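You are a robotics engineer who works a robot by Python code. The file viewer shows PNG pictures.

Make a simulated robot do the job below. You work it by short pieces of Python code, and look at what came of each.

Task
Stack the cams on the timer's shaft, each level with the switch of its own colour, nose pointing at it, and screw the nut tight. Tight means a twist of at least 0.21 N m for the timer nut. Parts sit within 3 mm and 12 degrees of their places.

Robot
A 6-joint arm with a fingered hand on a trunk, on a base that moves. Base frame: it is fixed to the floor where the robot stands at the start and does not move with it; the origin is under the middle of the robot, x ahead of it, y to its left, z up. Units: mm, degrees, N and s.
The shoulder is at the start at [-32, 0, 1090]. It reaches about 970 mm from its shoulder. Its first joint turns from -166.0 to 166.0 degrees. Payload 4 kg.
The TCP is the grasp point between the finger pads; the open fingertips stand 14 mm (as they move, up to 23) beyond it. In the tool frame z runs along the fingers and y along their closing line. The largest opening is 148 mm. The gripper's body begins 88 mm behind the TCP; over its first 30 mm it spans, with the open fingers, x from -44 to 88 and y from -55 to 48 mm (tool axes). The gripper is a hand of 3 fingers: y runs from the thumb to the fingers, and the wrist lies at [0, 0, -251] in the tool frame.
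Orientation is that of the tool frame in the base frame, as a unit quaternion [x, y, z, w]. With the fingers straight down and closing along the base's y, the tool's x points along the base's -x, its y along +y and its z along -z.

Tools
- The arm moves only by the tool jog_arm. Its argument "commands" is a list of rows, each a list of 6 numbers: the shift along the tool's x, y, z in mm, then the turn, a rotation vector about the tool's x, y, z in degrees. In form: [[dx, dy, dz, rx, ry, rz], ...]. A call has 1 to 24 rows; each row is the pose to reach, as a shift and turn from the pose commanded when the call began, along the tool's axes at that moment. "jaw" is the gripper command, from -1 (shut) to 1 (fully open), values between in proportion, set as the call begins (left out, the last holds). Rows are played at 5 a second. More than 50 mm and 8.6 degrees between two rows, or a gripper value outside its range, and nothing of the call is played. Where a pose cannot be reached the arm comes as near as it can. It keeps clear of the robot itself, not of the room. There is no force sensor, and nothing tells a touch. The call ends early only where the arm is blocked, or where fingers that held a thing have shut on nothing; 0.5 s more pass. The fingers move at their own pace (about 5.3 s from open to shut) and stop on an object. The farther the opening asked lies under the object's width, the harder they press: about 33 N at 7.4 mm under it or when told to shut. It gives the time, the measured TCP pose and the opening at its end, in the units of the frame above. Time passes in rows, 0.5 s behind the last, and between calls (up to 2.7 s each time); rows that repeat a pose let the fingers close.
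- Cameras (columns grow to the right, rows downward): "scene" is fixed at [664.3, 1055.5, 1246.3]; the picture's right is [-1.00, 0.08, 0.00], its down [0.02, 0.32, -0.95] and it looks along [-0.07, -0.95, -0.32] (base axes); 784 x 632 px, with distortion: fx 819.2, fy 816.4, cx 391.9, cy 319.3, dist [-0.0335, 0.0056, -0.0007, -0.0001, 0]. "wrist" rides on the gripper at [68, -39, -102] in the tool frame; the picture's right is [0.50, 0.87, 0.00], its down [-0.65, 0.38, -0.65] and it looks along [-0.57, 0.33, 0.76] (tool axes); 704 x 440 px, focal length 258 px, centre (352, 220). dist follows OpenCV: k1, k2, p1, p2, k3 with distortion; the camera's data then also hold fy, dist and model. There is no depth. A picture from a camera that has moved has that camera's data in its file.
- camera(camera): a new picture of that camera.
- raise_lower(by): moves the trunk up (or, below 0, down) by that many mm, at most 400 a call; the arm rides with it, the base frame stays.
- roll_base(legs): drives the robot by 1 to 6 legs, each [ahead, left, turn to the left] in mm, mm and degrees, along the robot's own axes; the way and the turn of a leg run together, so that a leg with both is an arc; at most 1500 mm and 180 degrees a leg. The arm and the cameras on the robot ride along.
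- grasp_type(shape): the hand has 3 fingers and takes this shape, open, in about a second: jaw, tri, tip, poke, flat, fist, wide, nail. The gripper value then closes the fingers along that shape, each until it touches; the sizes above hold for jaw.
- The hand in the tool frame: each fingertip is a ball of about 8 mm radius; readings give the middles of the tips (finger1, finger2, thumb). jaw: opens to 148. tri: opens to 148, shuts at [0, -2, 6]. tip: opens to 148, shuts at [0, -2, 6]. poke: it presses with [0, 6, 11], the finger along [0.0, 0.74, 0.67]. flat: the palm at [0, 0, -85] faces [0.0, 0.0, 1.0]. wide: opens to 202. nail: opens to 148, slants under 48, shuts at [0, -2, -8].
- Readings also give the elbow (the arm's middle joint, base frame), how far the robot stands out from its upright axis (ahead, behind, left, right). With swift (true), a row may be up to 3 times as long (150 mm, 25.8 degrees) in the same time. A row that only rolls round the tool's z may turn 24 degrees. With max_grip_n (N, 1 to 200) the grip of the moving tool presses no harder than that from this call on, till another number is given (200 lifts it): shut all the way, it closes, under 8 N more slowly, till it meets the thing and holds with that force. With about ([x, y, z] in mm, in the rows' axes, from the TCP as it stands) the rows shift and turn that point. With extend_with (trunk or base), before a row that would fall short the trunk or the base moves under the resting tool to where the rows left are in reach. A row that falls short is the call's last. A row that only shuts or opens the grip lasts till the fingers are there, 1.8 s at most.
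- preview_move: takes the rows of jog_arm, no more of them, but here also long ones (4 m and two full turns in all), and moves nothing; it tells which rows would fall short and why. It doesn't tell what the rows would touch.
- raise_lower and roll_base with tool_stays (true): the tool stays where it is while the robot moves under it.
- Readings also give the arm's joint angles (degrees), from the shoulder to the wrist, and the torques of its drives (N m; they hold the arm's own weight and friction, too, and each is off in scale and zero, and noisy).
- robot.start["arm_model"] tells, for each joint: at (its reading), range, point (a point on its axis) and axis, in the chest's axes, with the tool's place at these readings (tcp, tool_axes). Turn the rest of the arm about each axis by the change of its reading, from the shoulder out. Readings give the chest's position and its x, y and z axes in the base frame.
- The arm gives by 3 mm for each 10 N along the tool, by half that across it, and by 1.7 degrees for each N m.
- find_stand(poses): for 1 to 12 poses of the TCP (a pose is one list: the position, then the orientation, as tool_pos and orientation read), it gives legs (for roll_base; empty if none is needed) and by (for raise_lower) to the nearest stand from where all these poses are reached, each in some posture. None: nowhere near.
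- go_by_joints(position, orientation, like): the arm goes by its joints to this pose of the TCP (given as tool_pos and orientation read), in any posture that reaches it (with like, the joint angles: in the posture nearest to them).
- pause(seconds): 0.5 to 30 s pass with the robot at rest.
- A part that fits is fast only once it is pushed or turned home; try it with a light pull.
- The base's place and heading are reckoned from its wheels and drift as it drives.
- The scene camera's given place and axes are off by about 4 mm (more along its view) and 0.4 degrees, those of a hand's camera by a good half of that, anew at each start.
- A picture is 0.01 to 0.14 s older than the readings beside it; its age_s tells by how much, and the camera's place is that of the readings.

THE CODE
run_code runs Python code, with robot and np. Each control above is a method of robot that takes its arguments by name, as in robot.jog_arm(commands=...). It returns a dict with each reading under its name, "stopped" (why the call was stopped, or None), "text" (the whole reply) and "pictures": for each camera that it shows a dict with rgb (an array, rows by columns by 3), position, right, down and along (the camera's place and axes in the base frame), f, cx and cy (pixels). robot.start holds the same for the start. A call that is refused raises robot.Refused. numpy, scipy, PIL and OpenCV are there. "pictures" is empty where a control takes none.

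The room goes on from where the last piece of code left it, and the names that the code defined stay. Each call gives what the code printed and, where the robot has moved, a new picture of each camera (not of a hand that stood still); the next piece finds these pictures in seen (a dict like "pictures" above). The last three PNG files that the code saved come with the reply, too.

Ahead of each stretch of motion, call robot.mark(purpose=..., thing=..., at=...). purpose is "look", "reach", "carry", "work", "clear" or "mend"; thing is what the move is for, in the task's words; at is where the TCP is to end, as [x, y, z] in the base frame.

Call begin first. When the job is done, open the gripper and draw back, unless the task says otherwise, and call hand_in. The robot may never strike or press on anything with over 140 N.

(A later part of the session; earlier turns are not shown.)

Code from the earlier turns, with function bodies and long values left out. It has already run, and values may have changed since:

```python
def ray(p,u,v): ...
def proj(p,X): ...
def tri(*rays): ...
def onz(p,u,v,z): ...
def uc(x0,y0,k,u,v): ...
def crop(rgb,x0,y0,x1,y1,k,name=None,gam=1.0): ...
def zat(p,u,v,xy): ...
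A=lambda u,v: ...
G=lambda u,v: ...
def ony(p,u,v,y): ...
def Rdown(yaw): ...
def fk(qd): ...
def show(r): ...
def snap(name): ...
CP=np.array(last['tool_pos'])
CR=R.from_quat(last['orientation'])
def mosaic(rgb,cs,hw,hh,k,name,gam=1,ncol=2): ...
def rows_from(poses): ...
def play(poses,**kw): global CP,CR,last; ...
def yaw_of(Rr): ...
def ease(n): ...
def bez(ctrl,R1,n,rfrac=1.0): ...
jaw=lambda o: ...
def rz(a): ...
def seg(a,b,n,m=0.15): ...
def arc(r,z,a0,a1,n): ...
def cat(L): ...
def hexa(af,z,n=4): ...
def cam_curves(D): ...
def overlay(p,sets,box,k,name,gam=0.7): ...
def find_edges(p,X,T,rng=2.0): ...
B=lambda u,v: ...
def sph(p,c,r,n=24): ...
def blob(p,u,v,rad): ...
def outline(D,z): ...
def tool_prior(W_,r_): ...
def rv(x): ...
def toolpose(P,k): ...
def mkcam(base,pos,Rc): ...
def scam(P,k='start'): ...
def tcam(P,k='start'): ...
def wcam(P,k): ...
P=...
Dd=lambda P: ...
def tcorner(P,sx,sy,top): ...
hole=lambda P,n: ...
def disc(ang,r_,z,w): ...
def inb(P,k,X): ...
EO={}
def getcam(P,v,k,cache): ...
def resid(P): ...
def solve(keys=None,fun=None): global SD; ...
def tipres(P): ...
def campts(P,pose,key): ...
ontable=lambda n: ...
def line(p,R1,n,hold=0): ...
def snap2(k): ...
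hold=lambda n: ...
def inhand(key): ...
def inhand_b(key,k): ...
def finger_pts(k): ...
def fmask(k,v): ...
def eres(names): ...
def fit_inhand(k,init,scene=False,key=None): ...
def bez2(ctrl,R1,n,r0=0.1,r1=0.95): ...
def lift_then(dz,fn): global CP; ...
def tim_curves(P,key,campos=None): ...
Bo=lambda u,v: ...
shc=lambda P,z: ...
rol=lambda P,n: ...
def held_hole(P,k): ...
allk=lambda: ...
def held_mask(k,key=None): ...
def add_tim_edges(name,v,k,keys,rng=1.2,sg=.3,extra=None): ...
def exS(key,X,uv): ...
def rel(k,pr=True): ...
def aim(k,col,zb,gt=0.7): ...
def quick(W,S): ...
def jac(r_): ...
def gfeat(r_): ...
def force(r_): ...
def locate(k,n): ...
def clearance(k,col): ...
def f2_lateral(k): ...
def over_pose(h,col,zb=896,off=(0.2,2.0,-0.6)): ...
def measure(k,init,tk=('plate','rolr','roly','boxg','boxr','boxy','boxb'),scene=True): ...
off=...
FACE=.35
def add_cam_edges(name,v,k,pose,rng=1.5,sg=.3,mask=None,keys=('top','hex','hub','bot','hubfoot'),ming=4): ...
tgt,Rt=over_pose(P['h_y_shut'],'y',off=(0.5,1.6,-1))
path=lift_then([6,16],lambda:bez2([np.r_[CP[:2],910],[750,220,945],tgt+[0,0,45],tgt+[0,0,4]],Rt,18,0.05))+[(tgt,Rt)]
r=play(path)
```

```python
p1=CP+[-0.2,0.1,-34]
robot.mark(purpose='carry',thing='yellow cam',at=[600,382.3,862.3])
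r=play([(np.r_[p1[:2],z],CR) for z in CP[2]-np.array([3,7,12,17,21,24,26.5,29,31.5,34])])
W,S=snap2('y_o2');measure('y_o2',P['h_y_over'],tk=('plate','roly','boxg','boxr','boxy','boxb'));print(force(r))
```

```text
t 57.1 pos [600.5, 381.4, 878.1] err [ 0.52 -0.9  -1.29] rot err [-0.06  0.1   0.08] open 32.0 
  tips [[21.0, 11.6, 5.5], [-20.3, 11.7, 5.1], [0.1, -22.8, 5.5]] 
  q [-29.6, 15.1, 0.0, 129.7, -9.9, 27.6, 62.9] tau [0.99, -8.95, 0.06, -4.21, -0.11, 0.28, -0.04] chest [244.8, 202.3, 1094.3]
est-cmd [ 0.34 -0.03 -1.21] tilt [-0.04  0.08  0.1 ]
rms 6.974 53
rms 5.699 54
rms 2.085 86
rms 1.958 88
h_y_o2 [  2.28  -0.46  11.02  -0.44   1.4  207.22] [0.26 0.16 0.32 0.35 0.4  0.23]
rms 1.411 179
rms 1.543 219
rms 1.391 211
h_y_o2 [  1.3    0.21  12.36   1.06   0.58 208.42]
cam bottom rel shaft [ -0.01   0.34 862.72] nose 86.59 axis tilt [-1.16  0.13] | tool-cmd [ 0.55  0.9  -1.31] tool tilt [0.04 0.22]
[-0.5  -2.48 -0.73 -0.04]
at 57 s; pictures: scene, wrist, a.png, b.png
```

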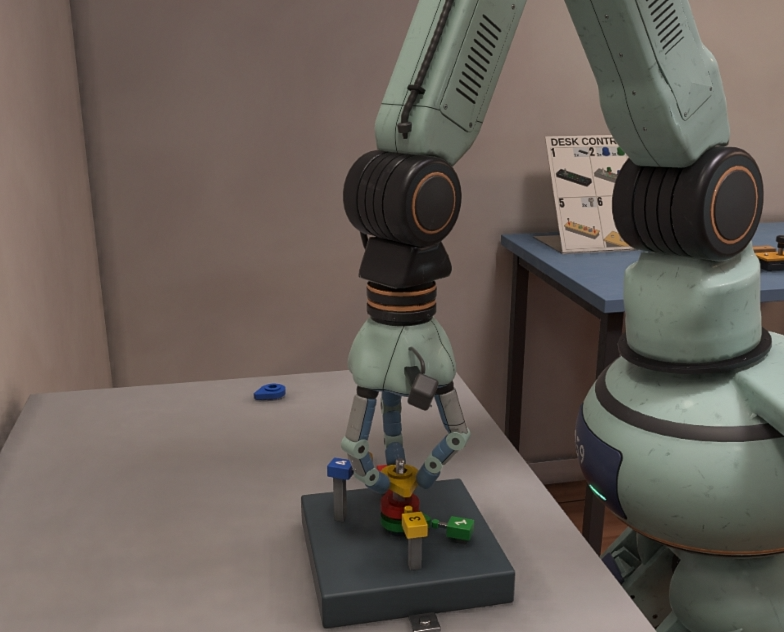

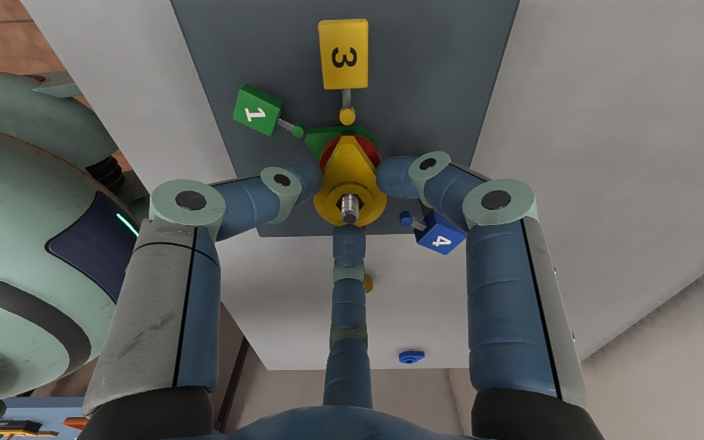

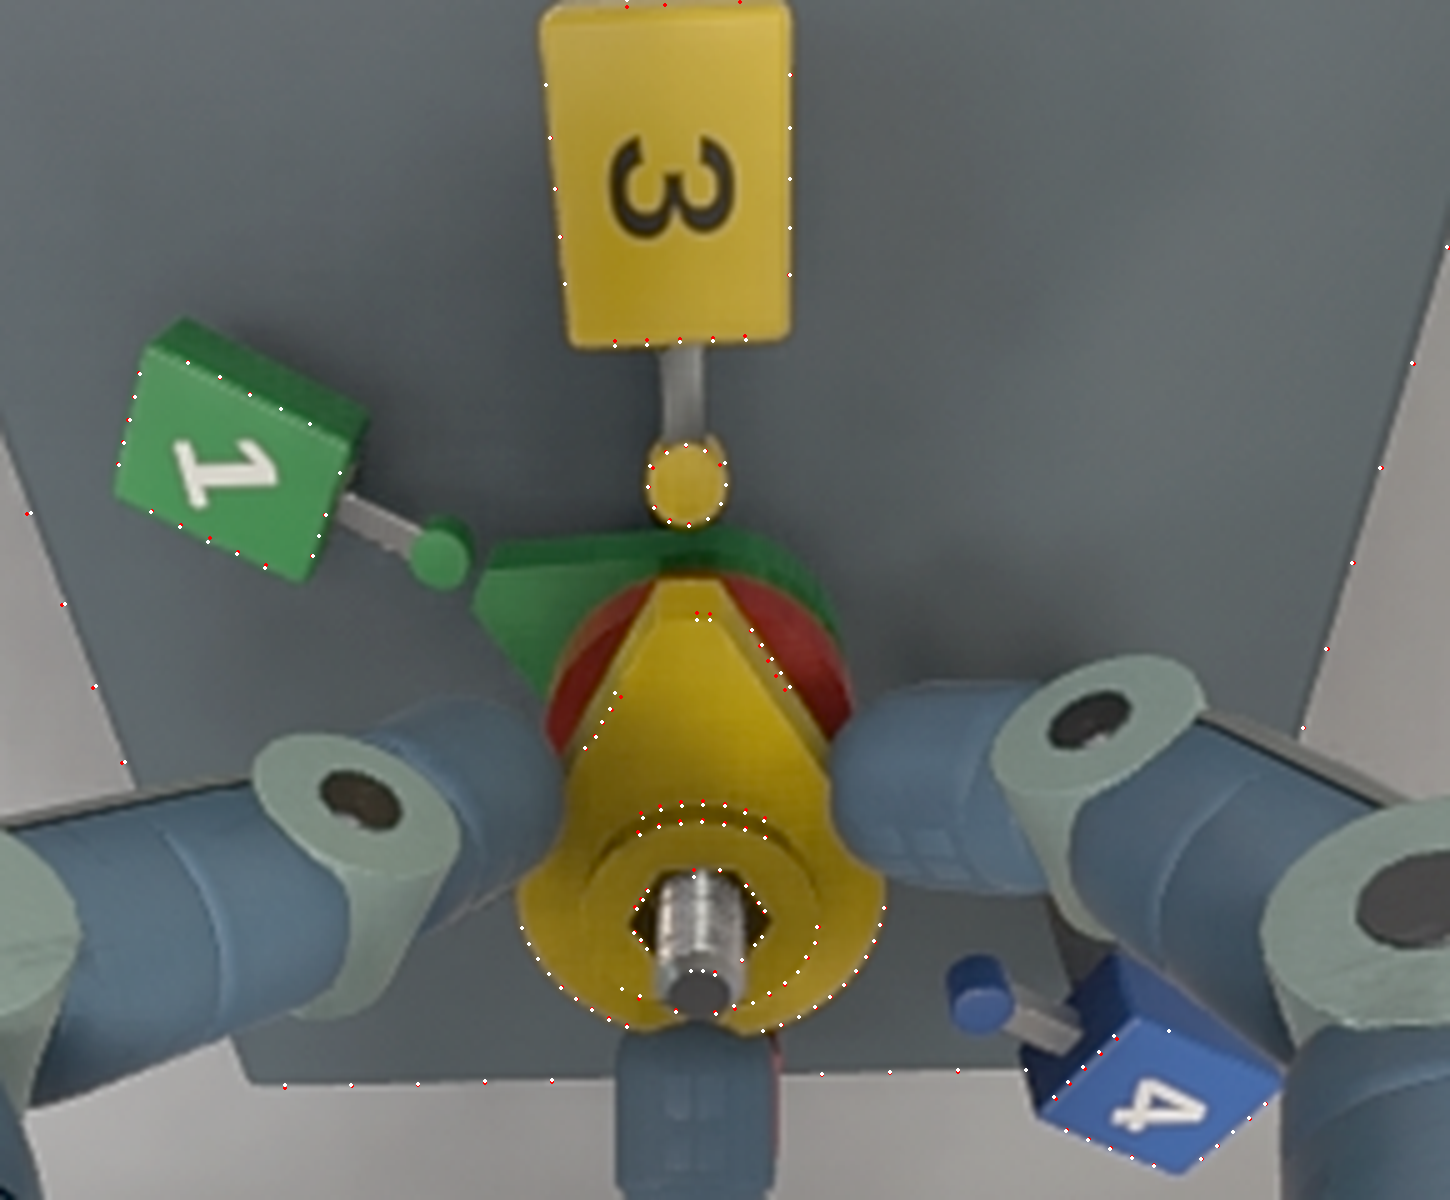

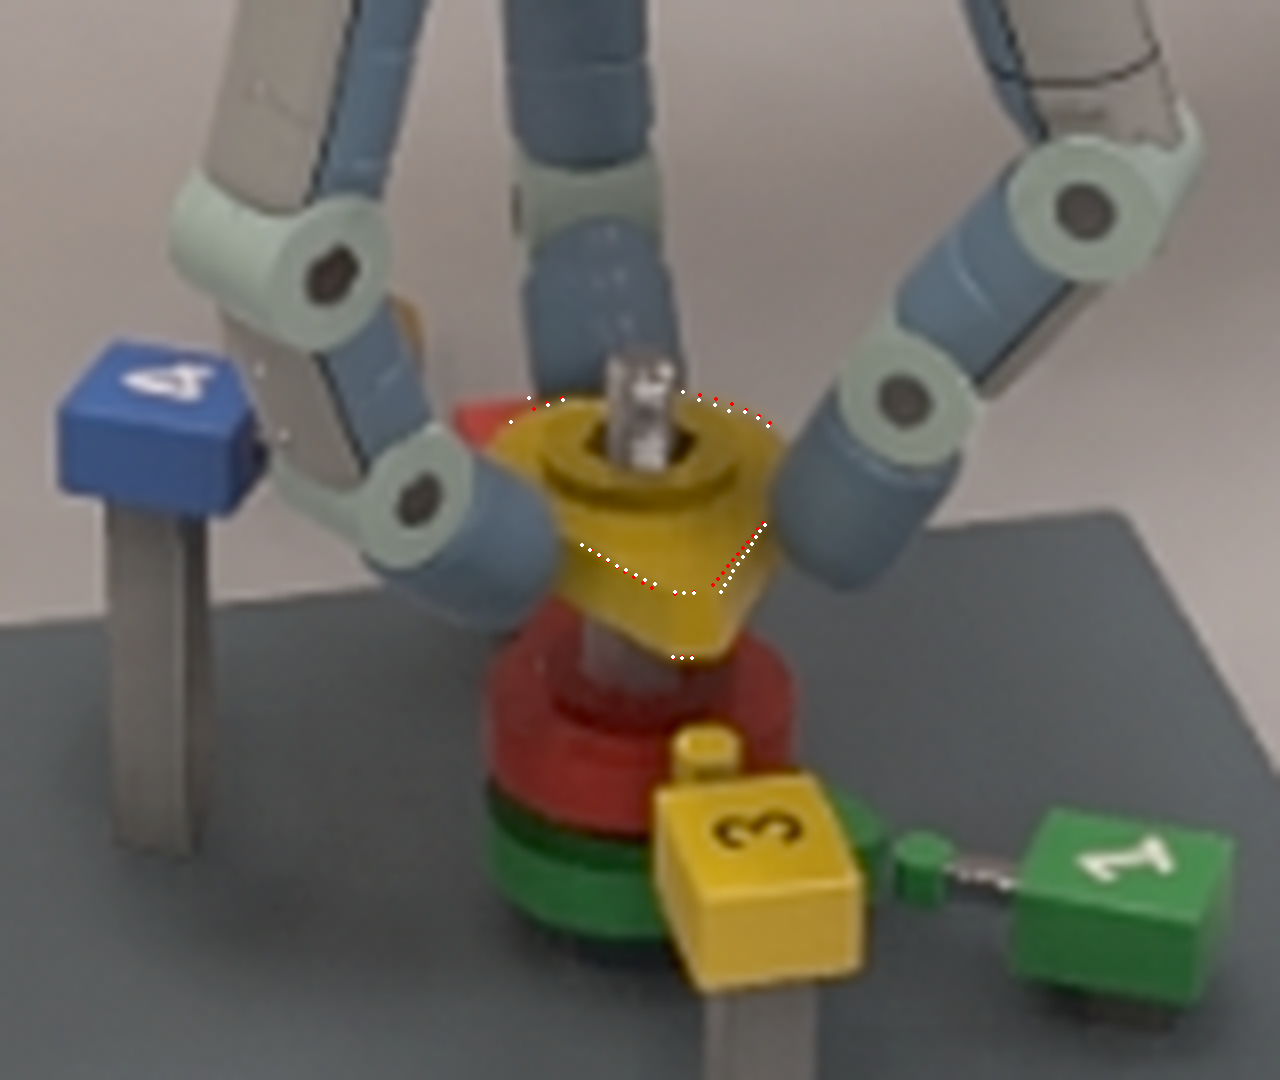

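```python
p1=CP+[0.1,0.5,-17]
r=play([(np.r_[p1[:2],z],CR) for z in CP[2]-np.array([2.5,7,11,14,16,17])])
W,S=snap2('y_o3');quick(W,S);print(force(r),CP)
```

```text
t 58.4 pos [602.0, 383.0, 864.0] err [1.92 0.2  1.61] rot err [-0.06  0.1   0.08] open 32.0 
  tips [[20.9, 11.3, 5.3], [-19.9, 10.5, 4.2], [0.1, -22.8, 5.5]] 
  q [-29.5, 17.5, 0.0, 129.7, -10.8, 25.2, 63.8] tau [-0.3, -8.77, 0.08, -5.24, -0.07, -0.52, -0.06] chest [244.6, 201.9, 1094.4]
est-cmd [1.28 0.85 0.54] tilt [-0.06  0.08  0.06]
[ 1.54  0.19 -3.29 -0.01] [600.08 382.8  862.39]
at 58 s; pictures: scene, wrist, a.png, b.png
```

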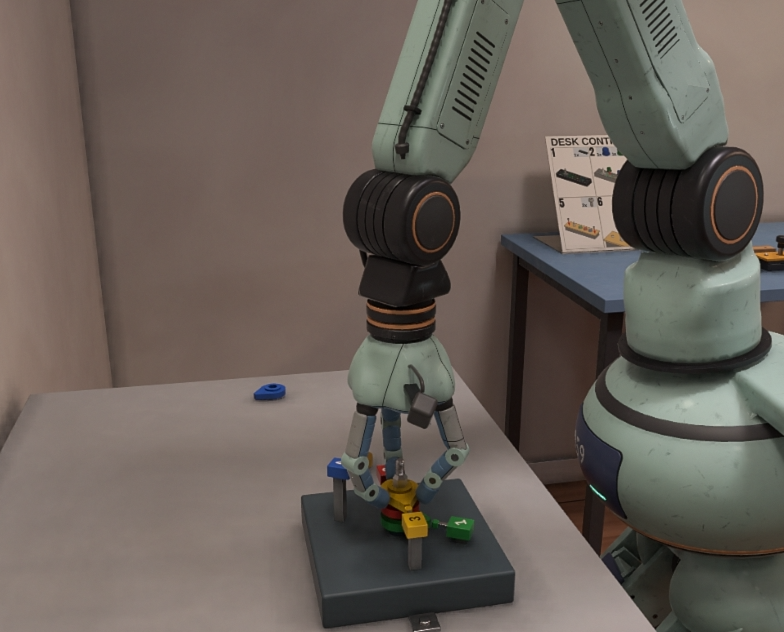

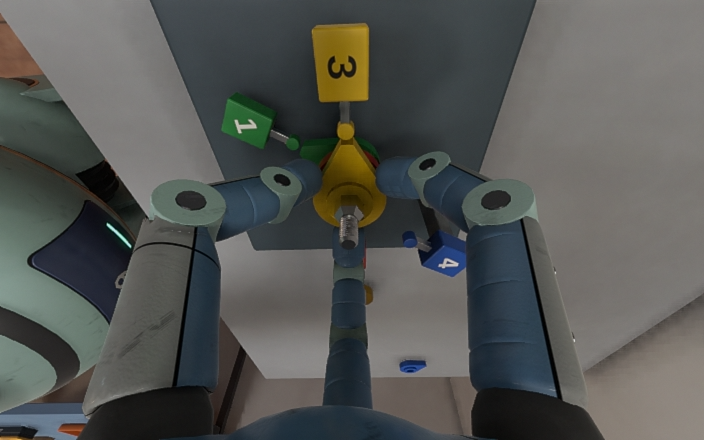

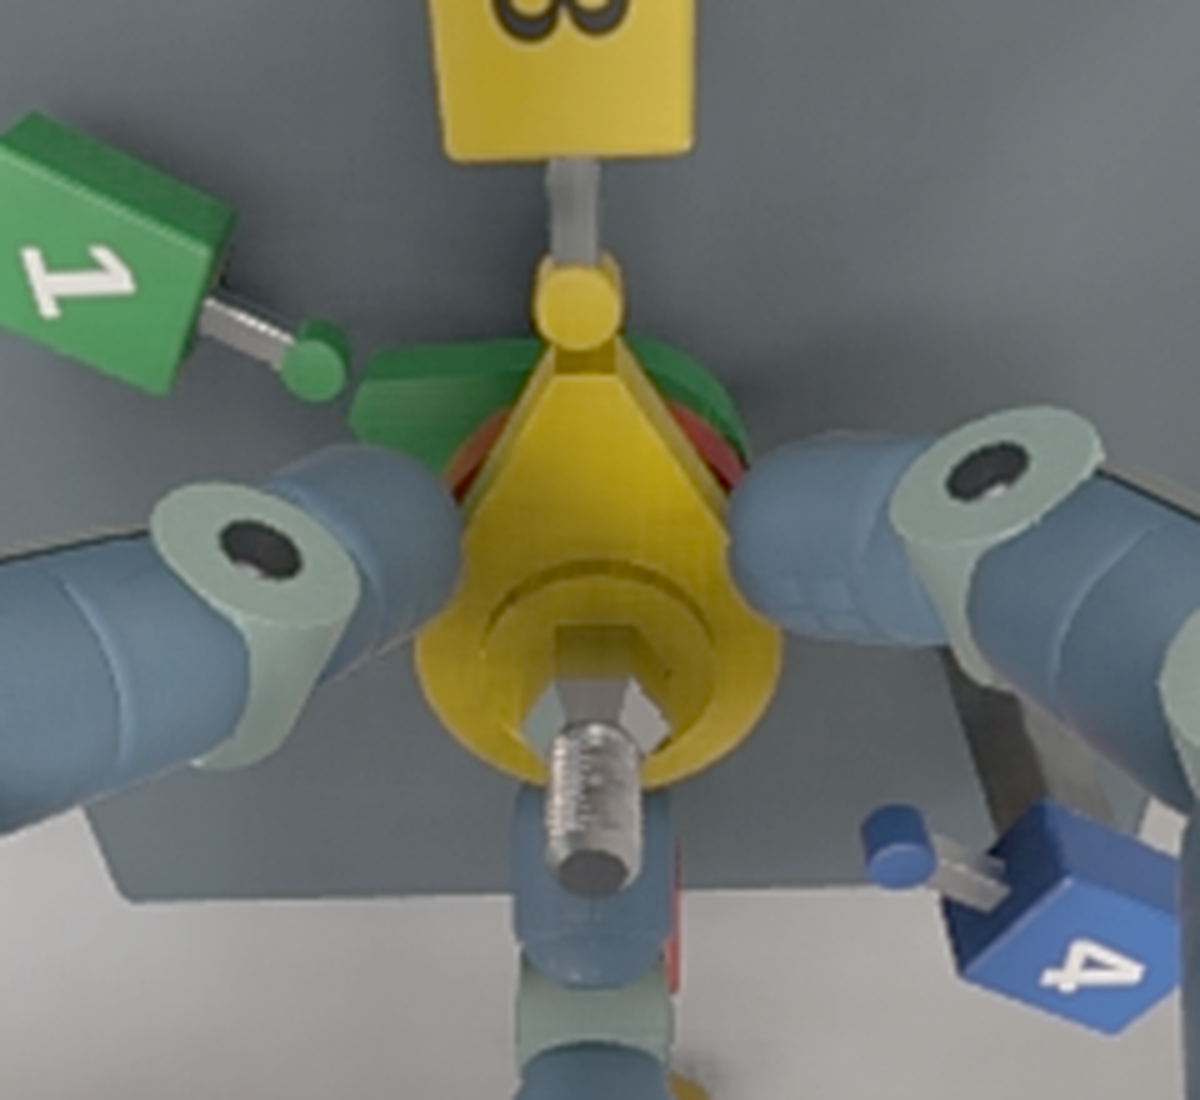

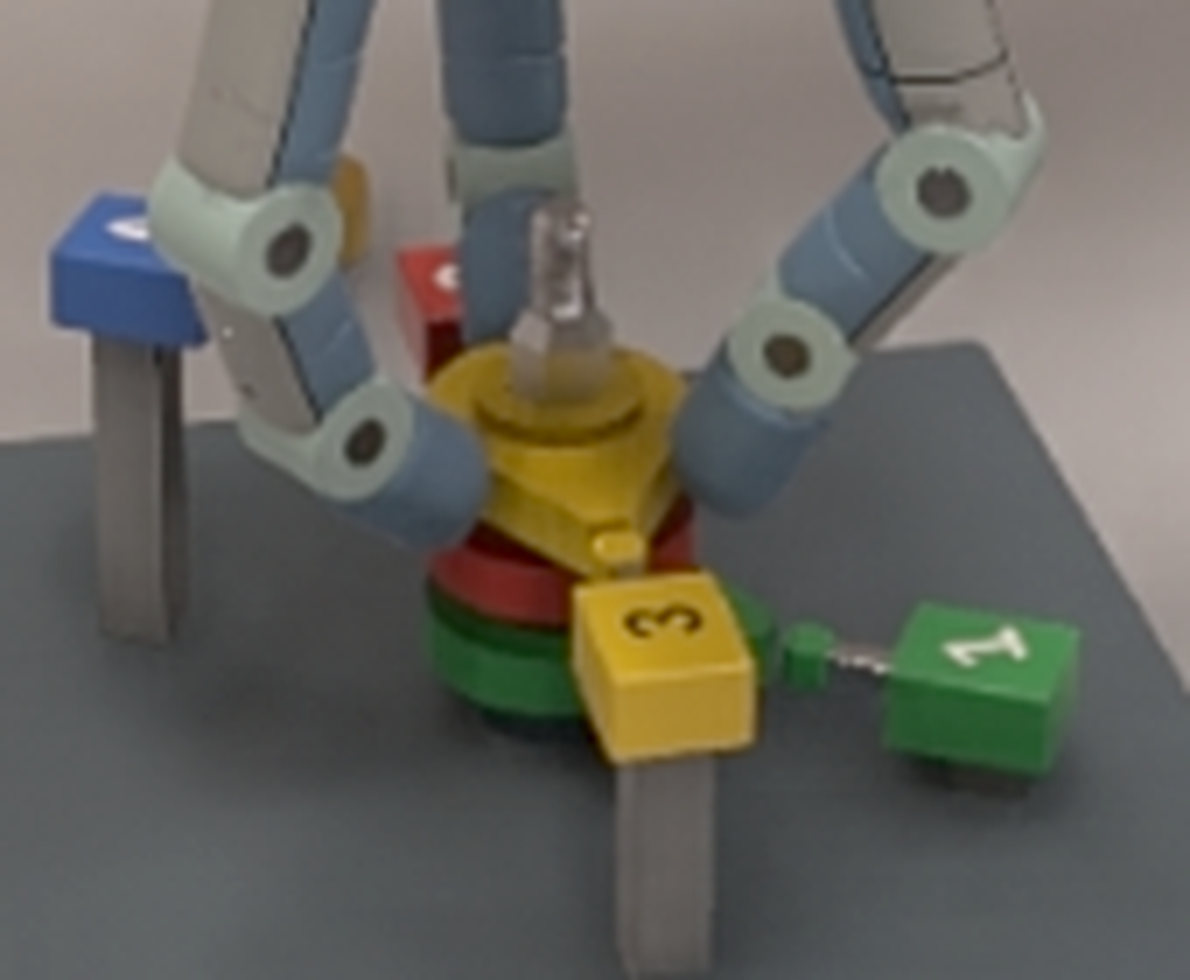

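```python
robot.mark(purpose='clear',thing='yellow cam',at=CP.round(1).tolist())
r=play(hold(2),jaw=jaw(47))
print(P['b'])
if r['opening']>43:
    psi=P['b'][2]-90
    tgt=np.r_[P['b'][:2],826]
    robot.mark(purpose='reach',thing='blue cam',at=tgt.round(1).tolist())
    path=lift_then([6,20,43],lambda:bez2([CP+[0,0,50],[690,140,930],tgt+[0,0,80],tgt],Rdown(psi),16,0.15))
    r=play(path,jaw=jaw(52))
    W,S=snap2('b_hover');crop(S['rgb'],320,430,490,570,7,'b.png',0.7)
    off=locate('b_hover','b')
```

```text
t 59.6 pos [601.0, 384.2, 861.5] err [ 0.92  1.4  -0.89] rot err [-0.16  0.03  0.08] open 47.7 
  tips [[26.7, 16.4, 4.1], [-27.2, 14.1, 5.1], [-0.6, -31.5, 6.1]] 
  q [-29.5, 17.6, 0.0, 129.8, -10.9, 25.1, 63.9] tau [-0.58, -10.34, -0.05, -5.14, 0.04, -0.08, -0.09] chest [244.8, 202.0, 1094.3]
[743.73 -24.61  34.36]
t 63.9 pos [744.1, -24.1, 824.7] err [ 0.37  0.51 -1.3 ] rot err [ 0.05  0.1  -0.05] open 52.3 
  tips [[29.5, 17.2, 5.9], [-29.2, 17.6, 6.3], [0.7, -33.7, 6.0]] 
  q [26.1, 35.8, 0.0, 99.9, 6.9, 36.3, -65.5] tau [2.17, -14.45, -0.29, -6.37, 0.03, -0.15, -0.08] chest [244.6, 202.0, 1094.3]
est-cmd [ 0.72  1.31 -1.43] tilt [0.12 0.1  0.07]
rms 2.397 137
rms 1.28 139
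rms 0.424 173
b [743.83 -24.43  34.45] [0.19 0.22 0.34] tool-cmd [ 0.76  1.43 -1.87] rot [0.1  0.06 0.07]
at 64 s; pictures: scene, wrist, b.png, a.png
```

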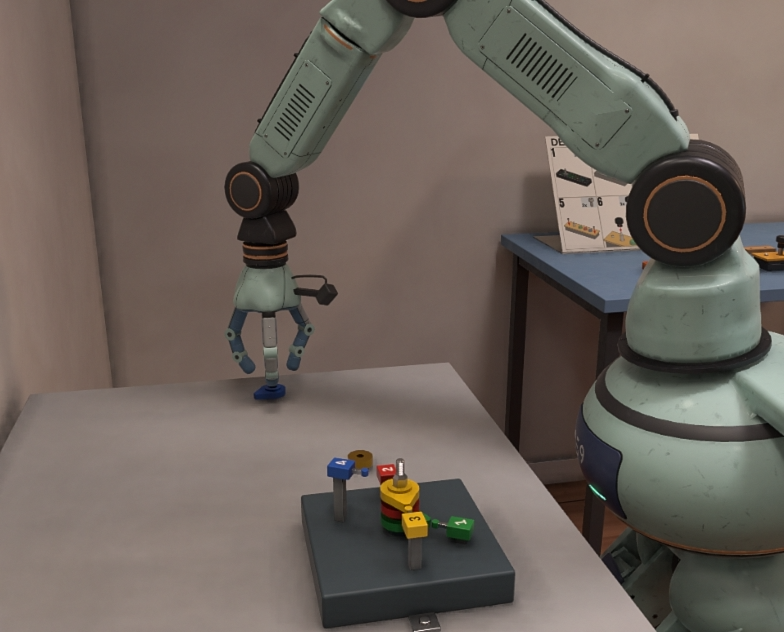

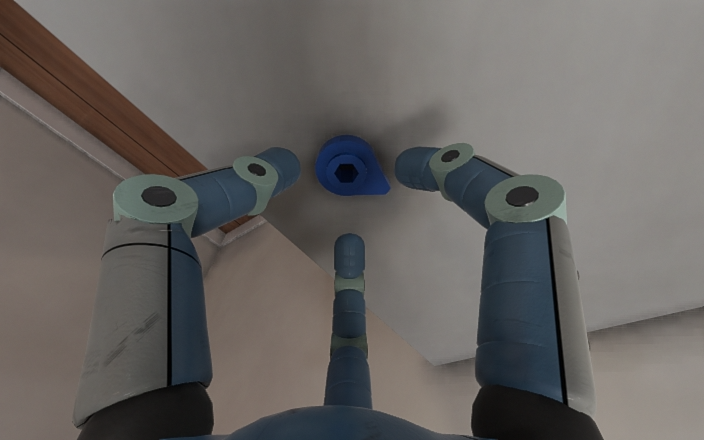

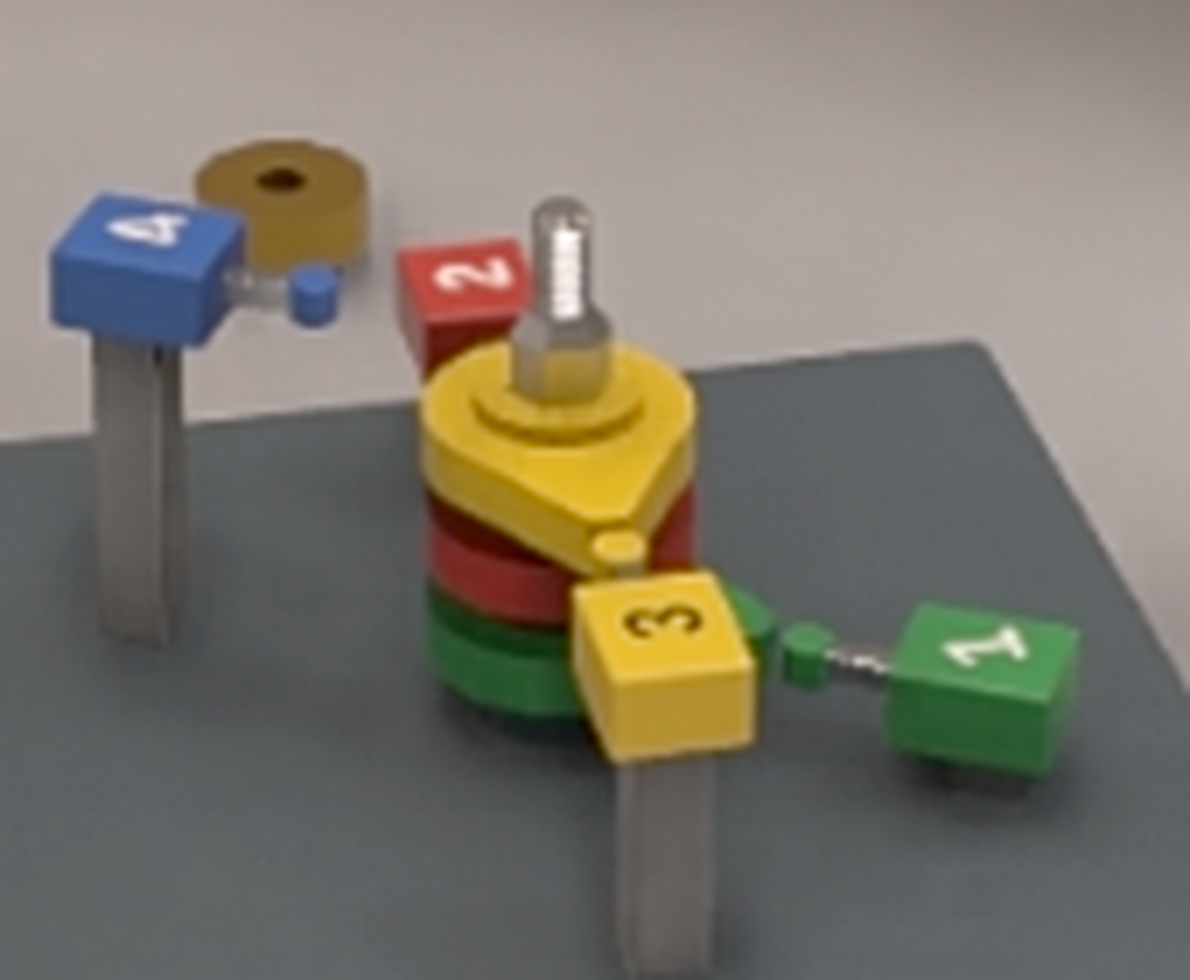

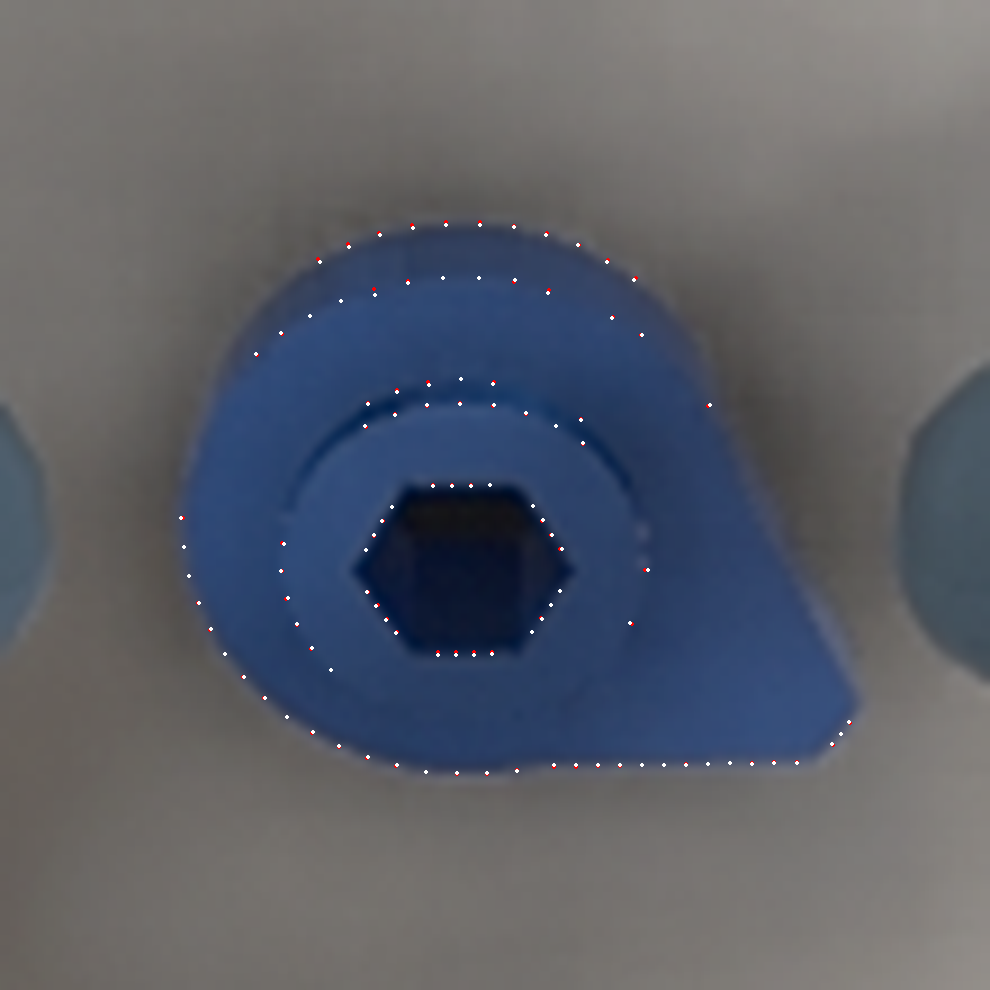

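```python
tgt=np.r_[P['b'][:2]-0.8*off[:2],795.0]
robot.mark(purpose='reach',thing='blue cam',at=tgt.round(1).tolist())
r=play(line(tgt,CR,4),jaw=jaw(46))
r=play(hold(2),jaw=-1,max_grip_n=12)
W,S=snap2('b_shut')
fit_inhand('b_shut',[0,0,12.7,0,0,90]);print(clearance('b_shut','b'))
```

```text
t 64.9 pos [745.0, -24.5, 795.0] err [1.78 1.07 0.  ] rot err [ 0.1  -0.05 -0.05] open 44.0 
  tips [[26.5, 15.2, 6.3], [-27.1, 15.0, 5.7], [-0.5, -30.5, 6.5]] 
  q [26.0, 39.2, 0.0, 99.6, 7.5, 33.1, -66.0] tau [2.7, -13.02, -0.26, -4.53, 0.03, 0.19, -0.11] chest [244.8, 202.0, 1094.4]
t 66.3 pos [743.4, -24.7, 795.2] err [0.18 0.87 0.2 ] rot err [ 0.    0.   -0.05] open 31.3 
  tips [[21.9, 11.1, 5.0], [-20.6, 11.3, 4.7], [0.1, -21.8, 6.4]] 
  q [26.0, 39.2, 0.0, 99.7, 7.4, 33.1, -65.9] tau [2.16, -14.06, -0.06, -5.88, 0.15, -0.19, -0.12] chest [244.7, 202.0, 1094.3]
est-cmd [-0.31  1.24 -0.54] tilt [ 0.11  0.01 -0.04]
rms 0.432 58
rms 0.373 58
rms 0.365 99
rms 0.358 99
h_b_shut [-0.34  0.83 12.41  0.34 -0.19 91.74] [0.23 0.13 0.27 0.3  0.34 0.47]
{'g': (np.float64(32.8), np.float64(36.1)), 'r': (np.float64(20.6), np.float64(26.1)), 'y': (np.float64(20.1), np.float64(28.2)), 'b': (np.float64(20.0), np.float64(28.6))}
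at 66 s; pictures: scene, wrist, a.png
```

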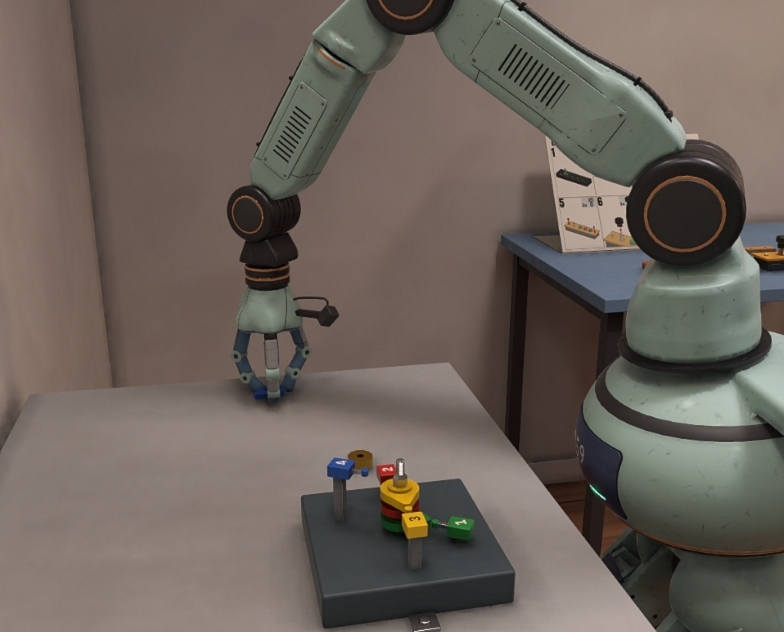

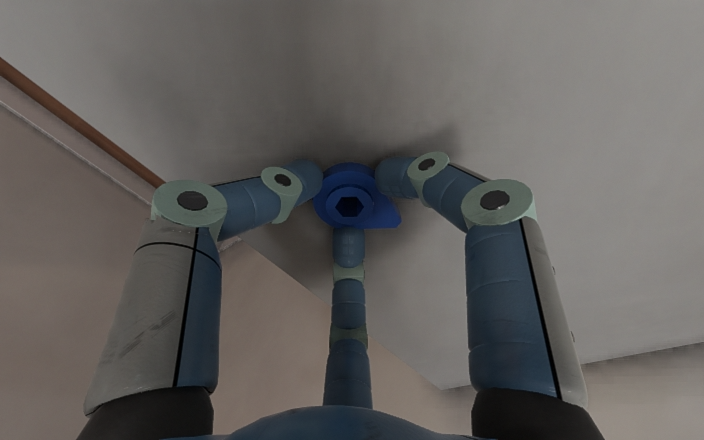

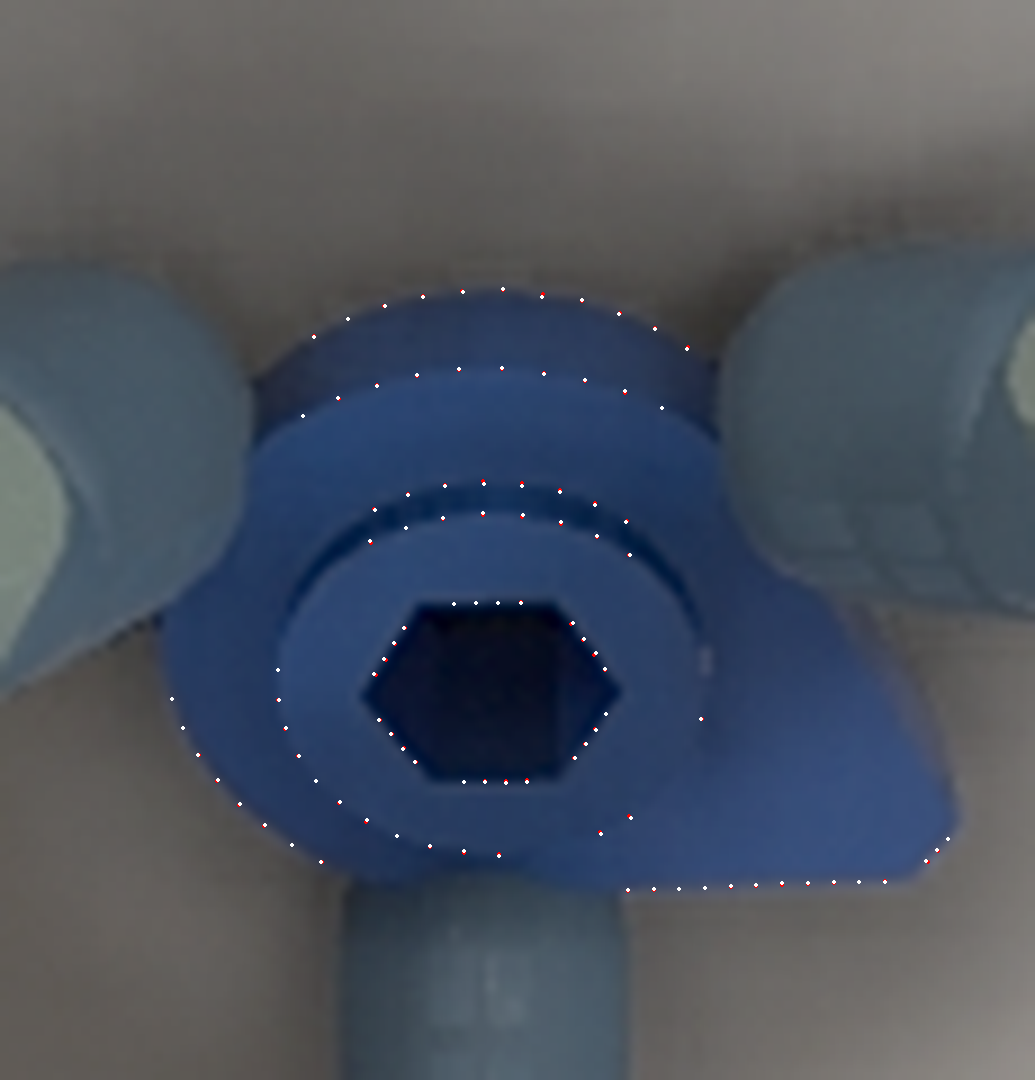

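```python
tgt,Rt=over_pose(P['h_b_shut'],'b',off=(0.7,1.3,-1));print(tgt,yaw_of(Rt))
robot.mark(purpose='carry',thing='blue cam',at=tgt.round(1).tolist())
path=lift_then([6,16],lambda:bez2([np.r_[CP[:2],910],[665,200,945],tgt+[0,0,45],tgt+[0,0,4]],Rt,17,0.05))+[(tgt,Rt)]
r=play(path)
W,S=snap2('b_over')
measure('b_over',P['h_b_shut'],tk=('plate','roly','boxg','boxy'))
```

```text
[600.01 383.25 912.41] -114.39934602794386
t 70.6 pos [602.5, 384.9, 912.4] err [ 2.49  1.65 -0.01] rot err [-0.22  0.13 -0.19] open 31.3 
  tips [[19.6, 12.2, 5.0], [-20.6, 11.3, 4.7], [0.1, -21.8, 6.4]] 
  q [-30.1, 11.0, 0.0, 128.2, -8.5, 33.5, 61.8] tau [-0.18, -9.36, -0.07, -6.03, 0.09, -0.21, -0.08] chest [244.8, 201.9, 1094.3]
est-cmd [ 1.93  1.57 -1.08] tilt [-0.21  0.2  -0.15]
rms 1.873 55
rms 2.162 55
rms 0.44 96
rms 0.501 97
h_b_over [-0.41  1.21 12.35  0.17  0.23 90.73] [0.24 0.14 0.29 0.3  0.37 0.48]
rms 0.872 178
rms 0.838 206
rms 0.702 201
h_b_over [-0.1   1.05 11.98  0.01  0.61 90.53]
cam bottom rel shaft [  1.65   0.29 896.29] nose -31.34 axis tilt [ 0.14 -0.29] | tool-cmd [ 2.14  1.5  -1.14] tool tilt [0.4  0.25]
at 71 s; pictures: scene, wrist, a.png, b.png
```

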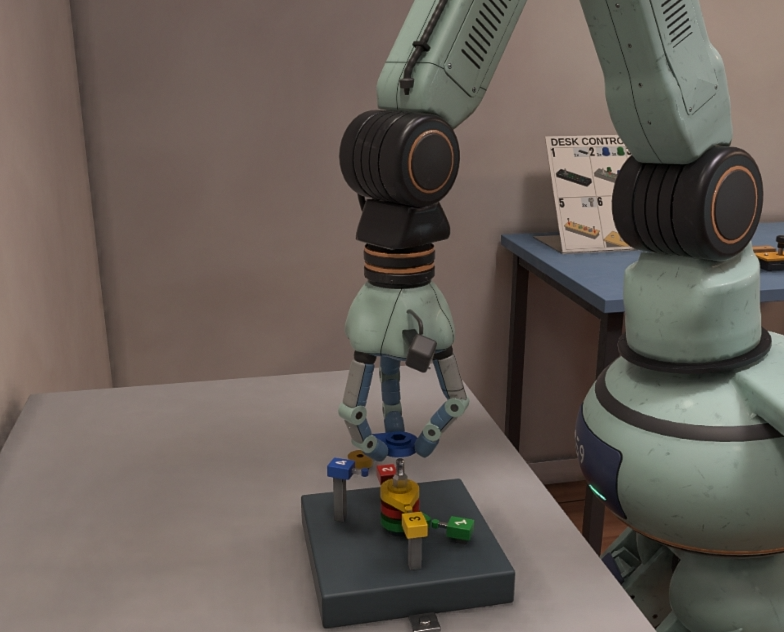

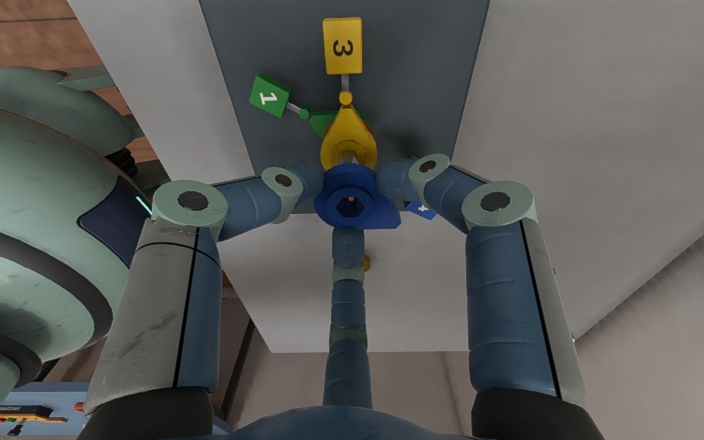

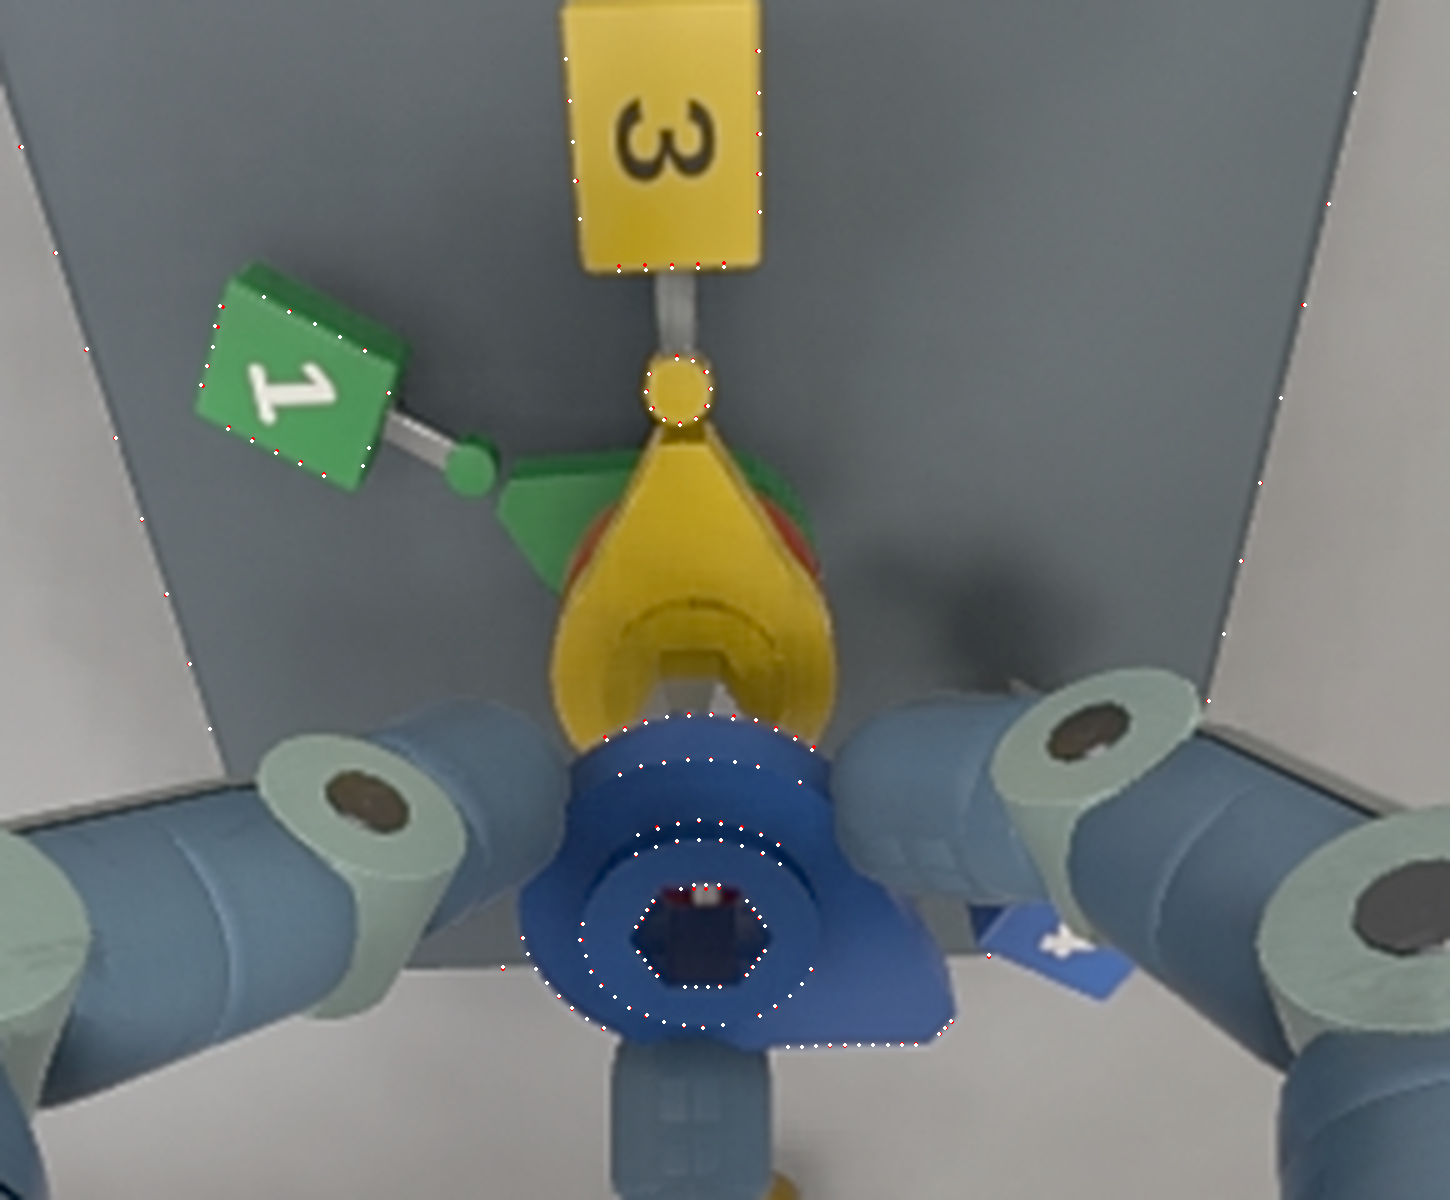

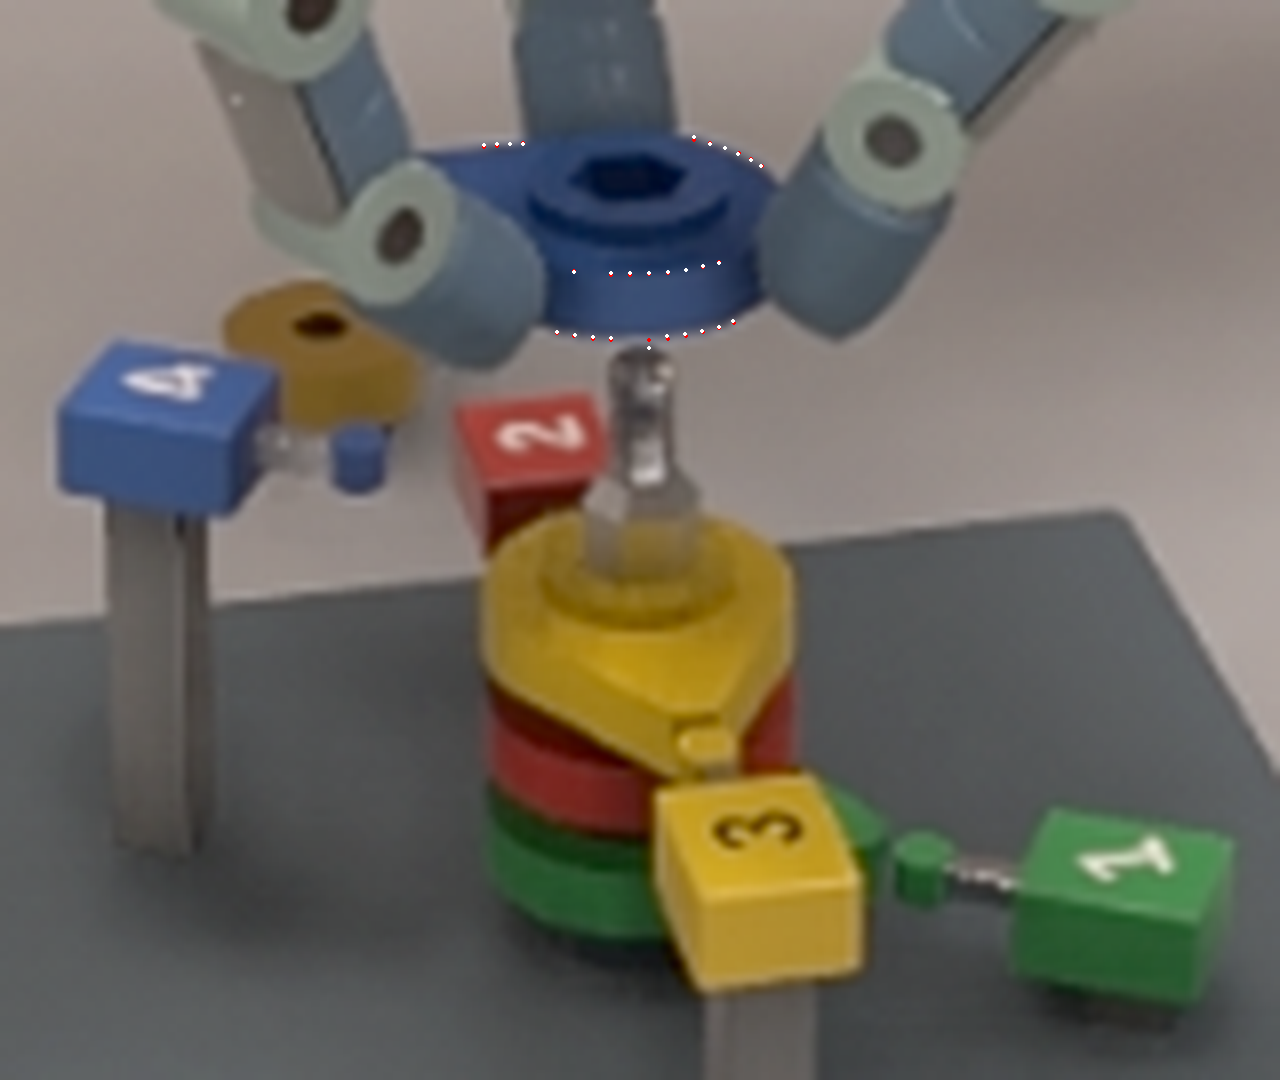

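```python
p1=CP+[-0.5,0,-22];R1=rv([0,0,1.2])*CR
robot.mark(purpose='carry',thing='blue cam',at=[599.5,383.3,875])
r=play([(np.r_[p1[:2],z],R1) for z in CP[2]-np.array([2,6,12,18,22])])
W,S=snap2('b_o2');measure('b_o2',P['h_b_over'],tk=('plate','roly','boxg','boxy'));print(force(r))
```

```text
t 72.1 pos [601.0, 384.7, 890.0] err [ 1.49  1.45 -0.41] rot err [0.13 0.22 0.1 ] open 31.3 
  tips [[19.6, 12.2, 5.0], [-20.6, 11.3, 4.7], [0.1, -21.8, 6.4]] 
  q [-29.7, 13.8, 0.0, 129.1, -8.7, 29.6, 60.4] tau [-1.27, -9.76, -0.2, -5.47, 0.02, -0.05, -0.06] chest [244.8, 202.0, 1094.3]
est-cmd [ 1.71  2.   -1.5 ] tilt [0.14 0.27 0.06]
rms 2.522 53
rms 2.586 55
rms 1.079 102
rms 0.46 101
h_b_o2 [-0.2   1.26 12.18  0.04  0.25 91.52] [0.23 0.13 0.27 0.31 0.36 0.51]
rms 1.097 174
rms 0.58 206
rms 0.502 203
h_b_o2 [-0.06  1.19 12.02 -0.09  0.44 91.38]
cam bottom rel shaft [  0.93   0.14 874.44] nose -29.05 axis tilt [ 0.34 -0.44] | tool-cmd [ 1.79  1.3  -0.94] tool tilt [0.43 0.01]
[-0.67 -0.11  1.57 -0.  ]
at 72 s; pictures: scene, wrist, a.png, b.png
```

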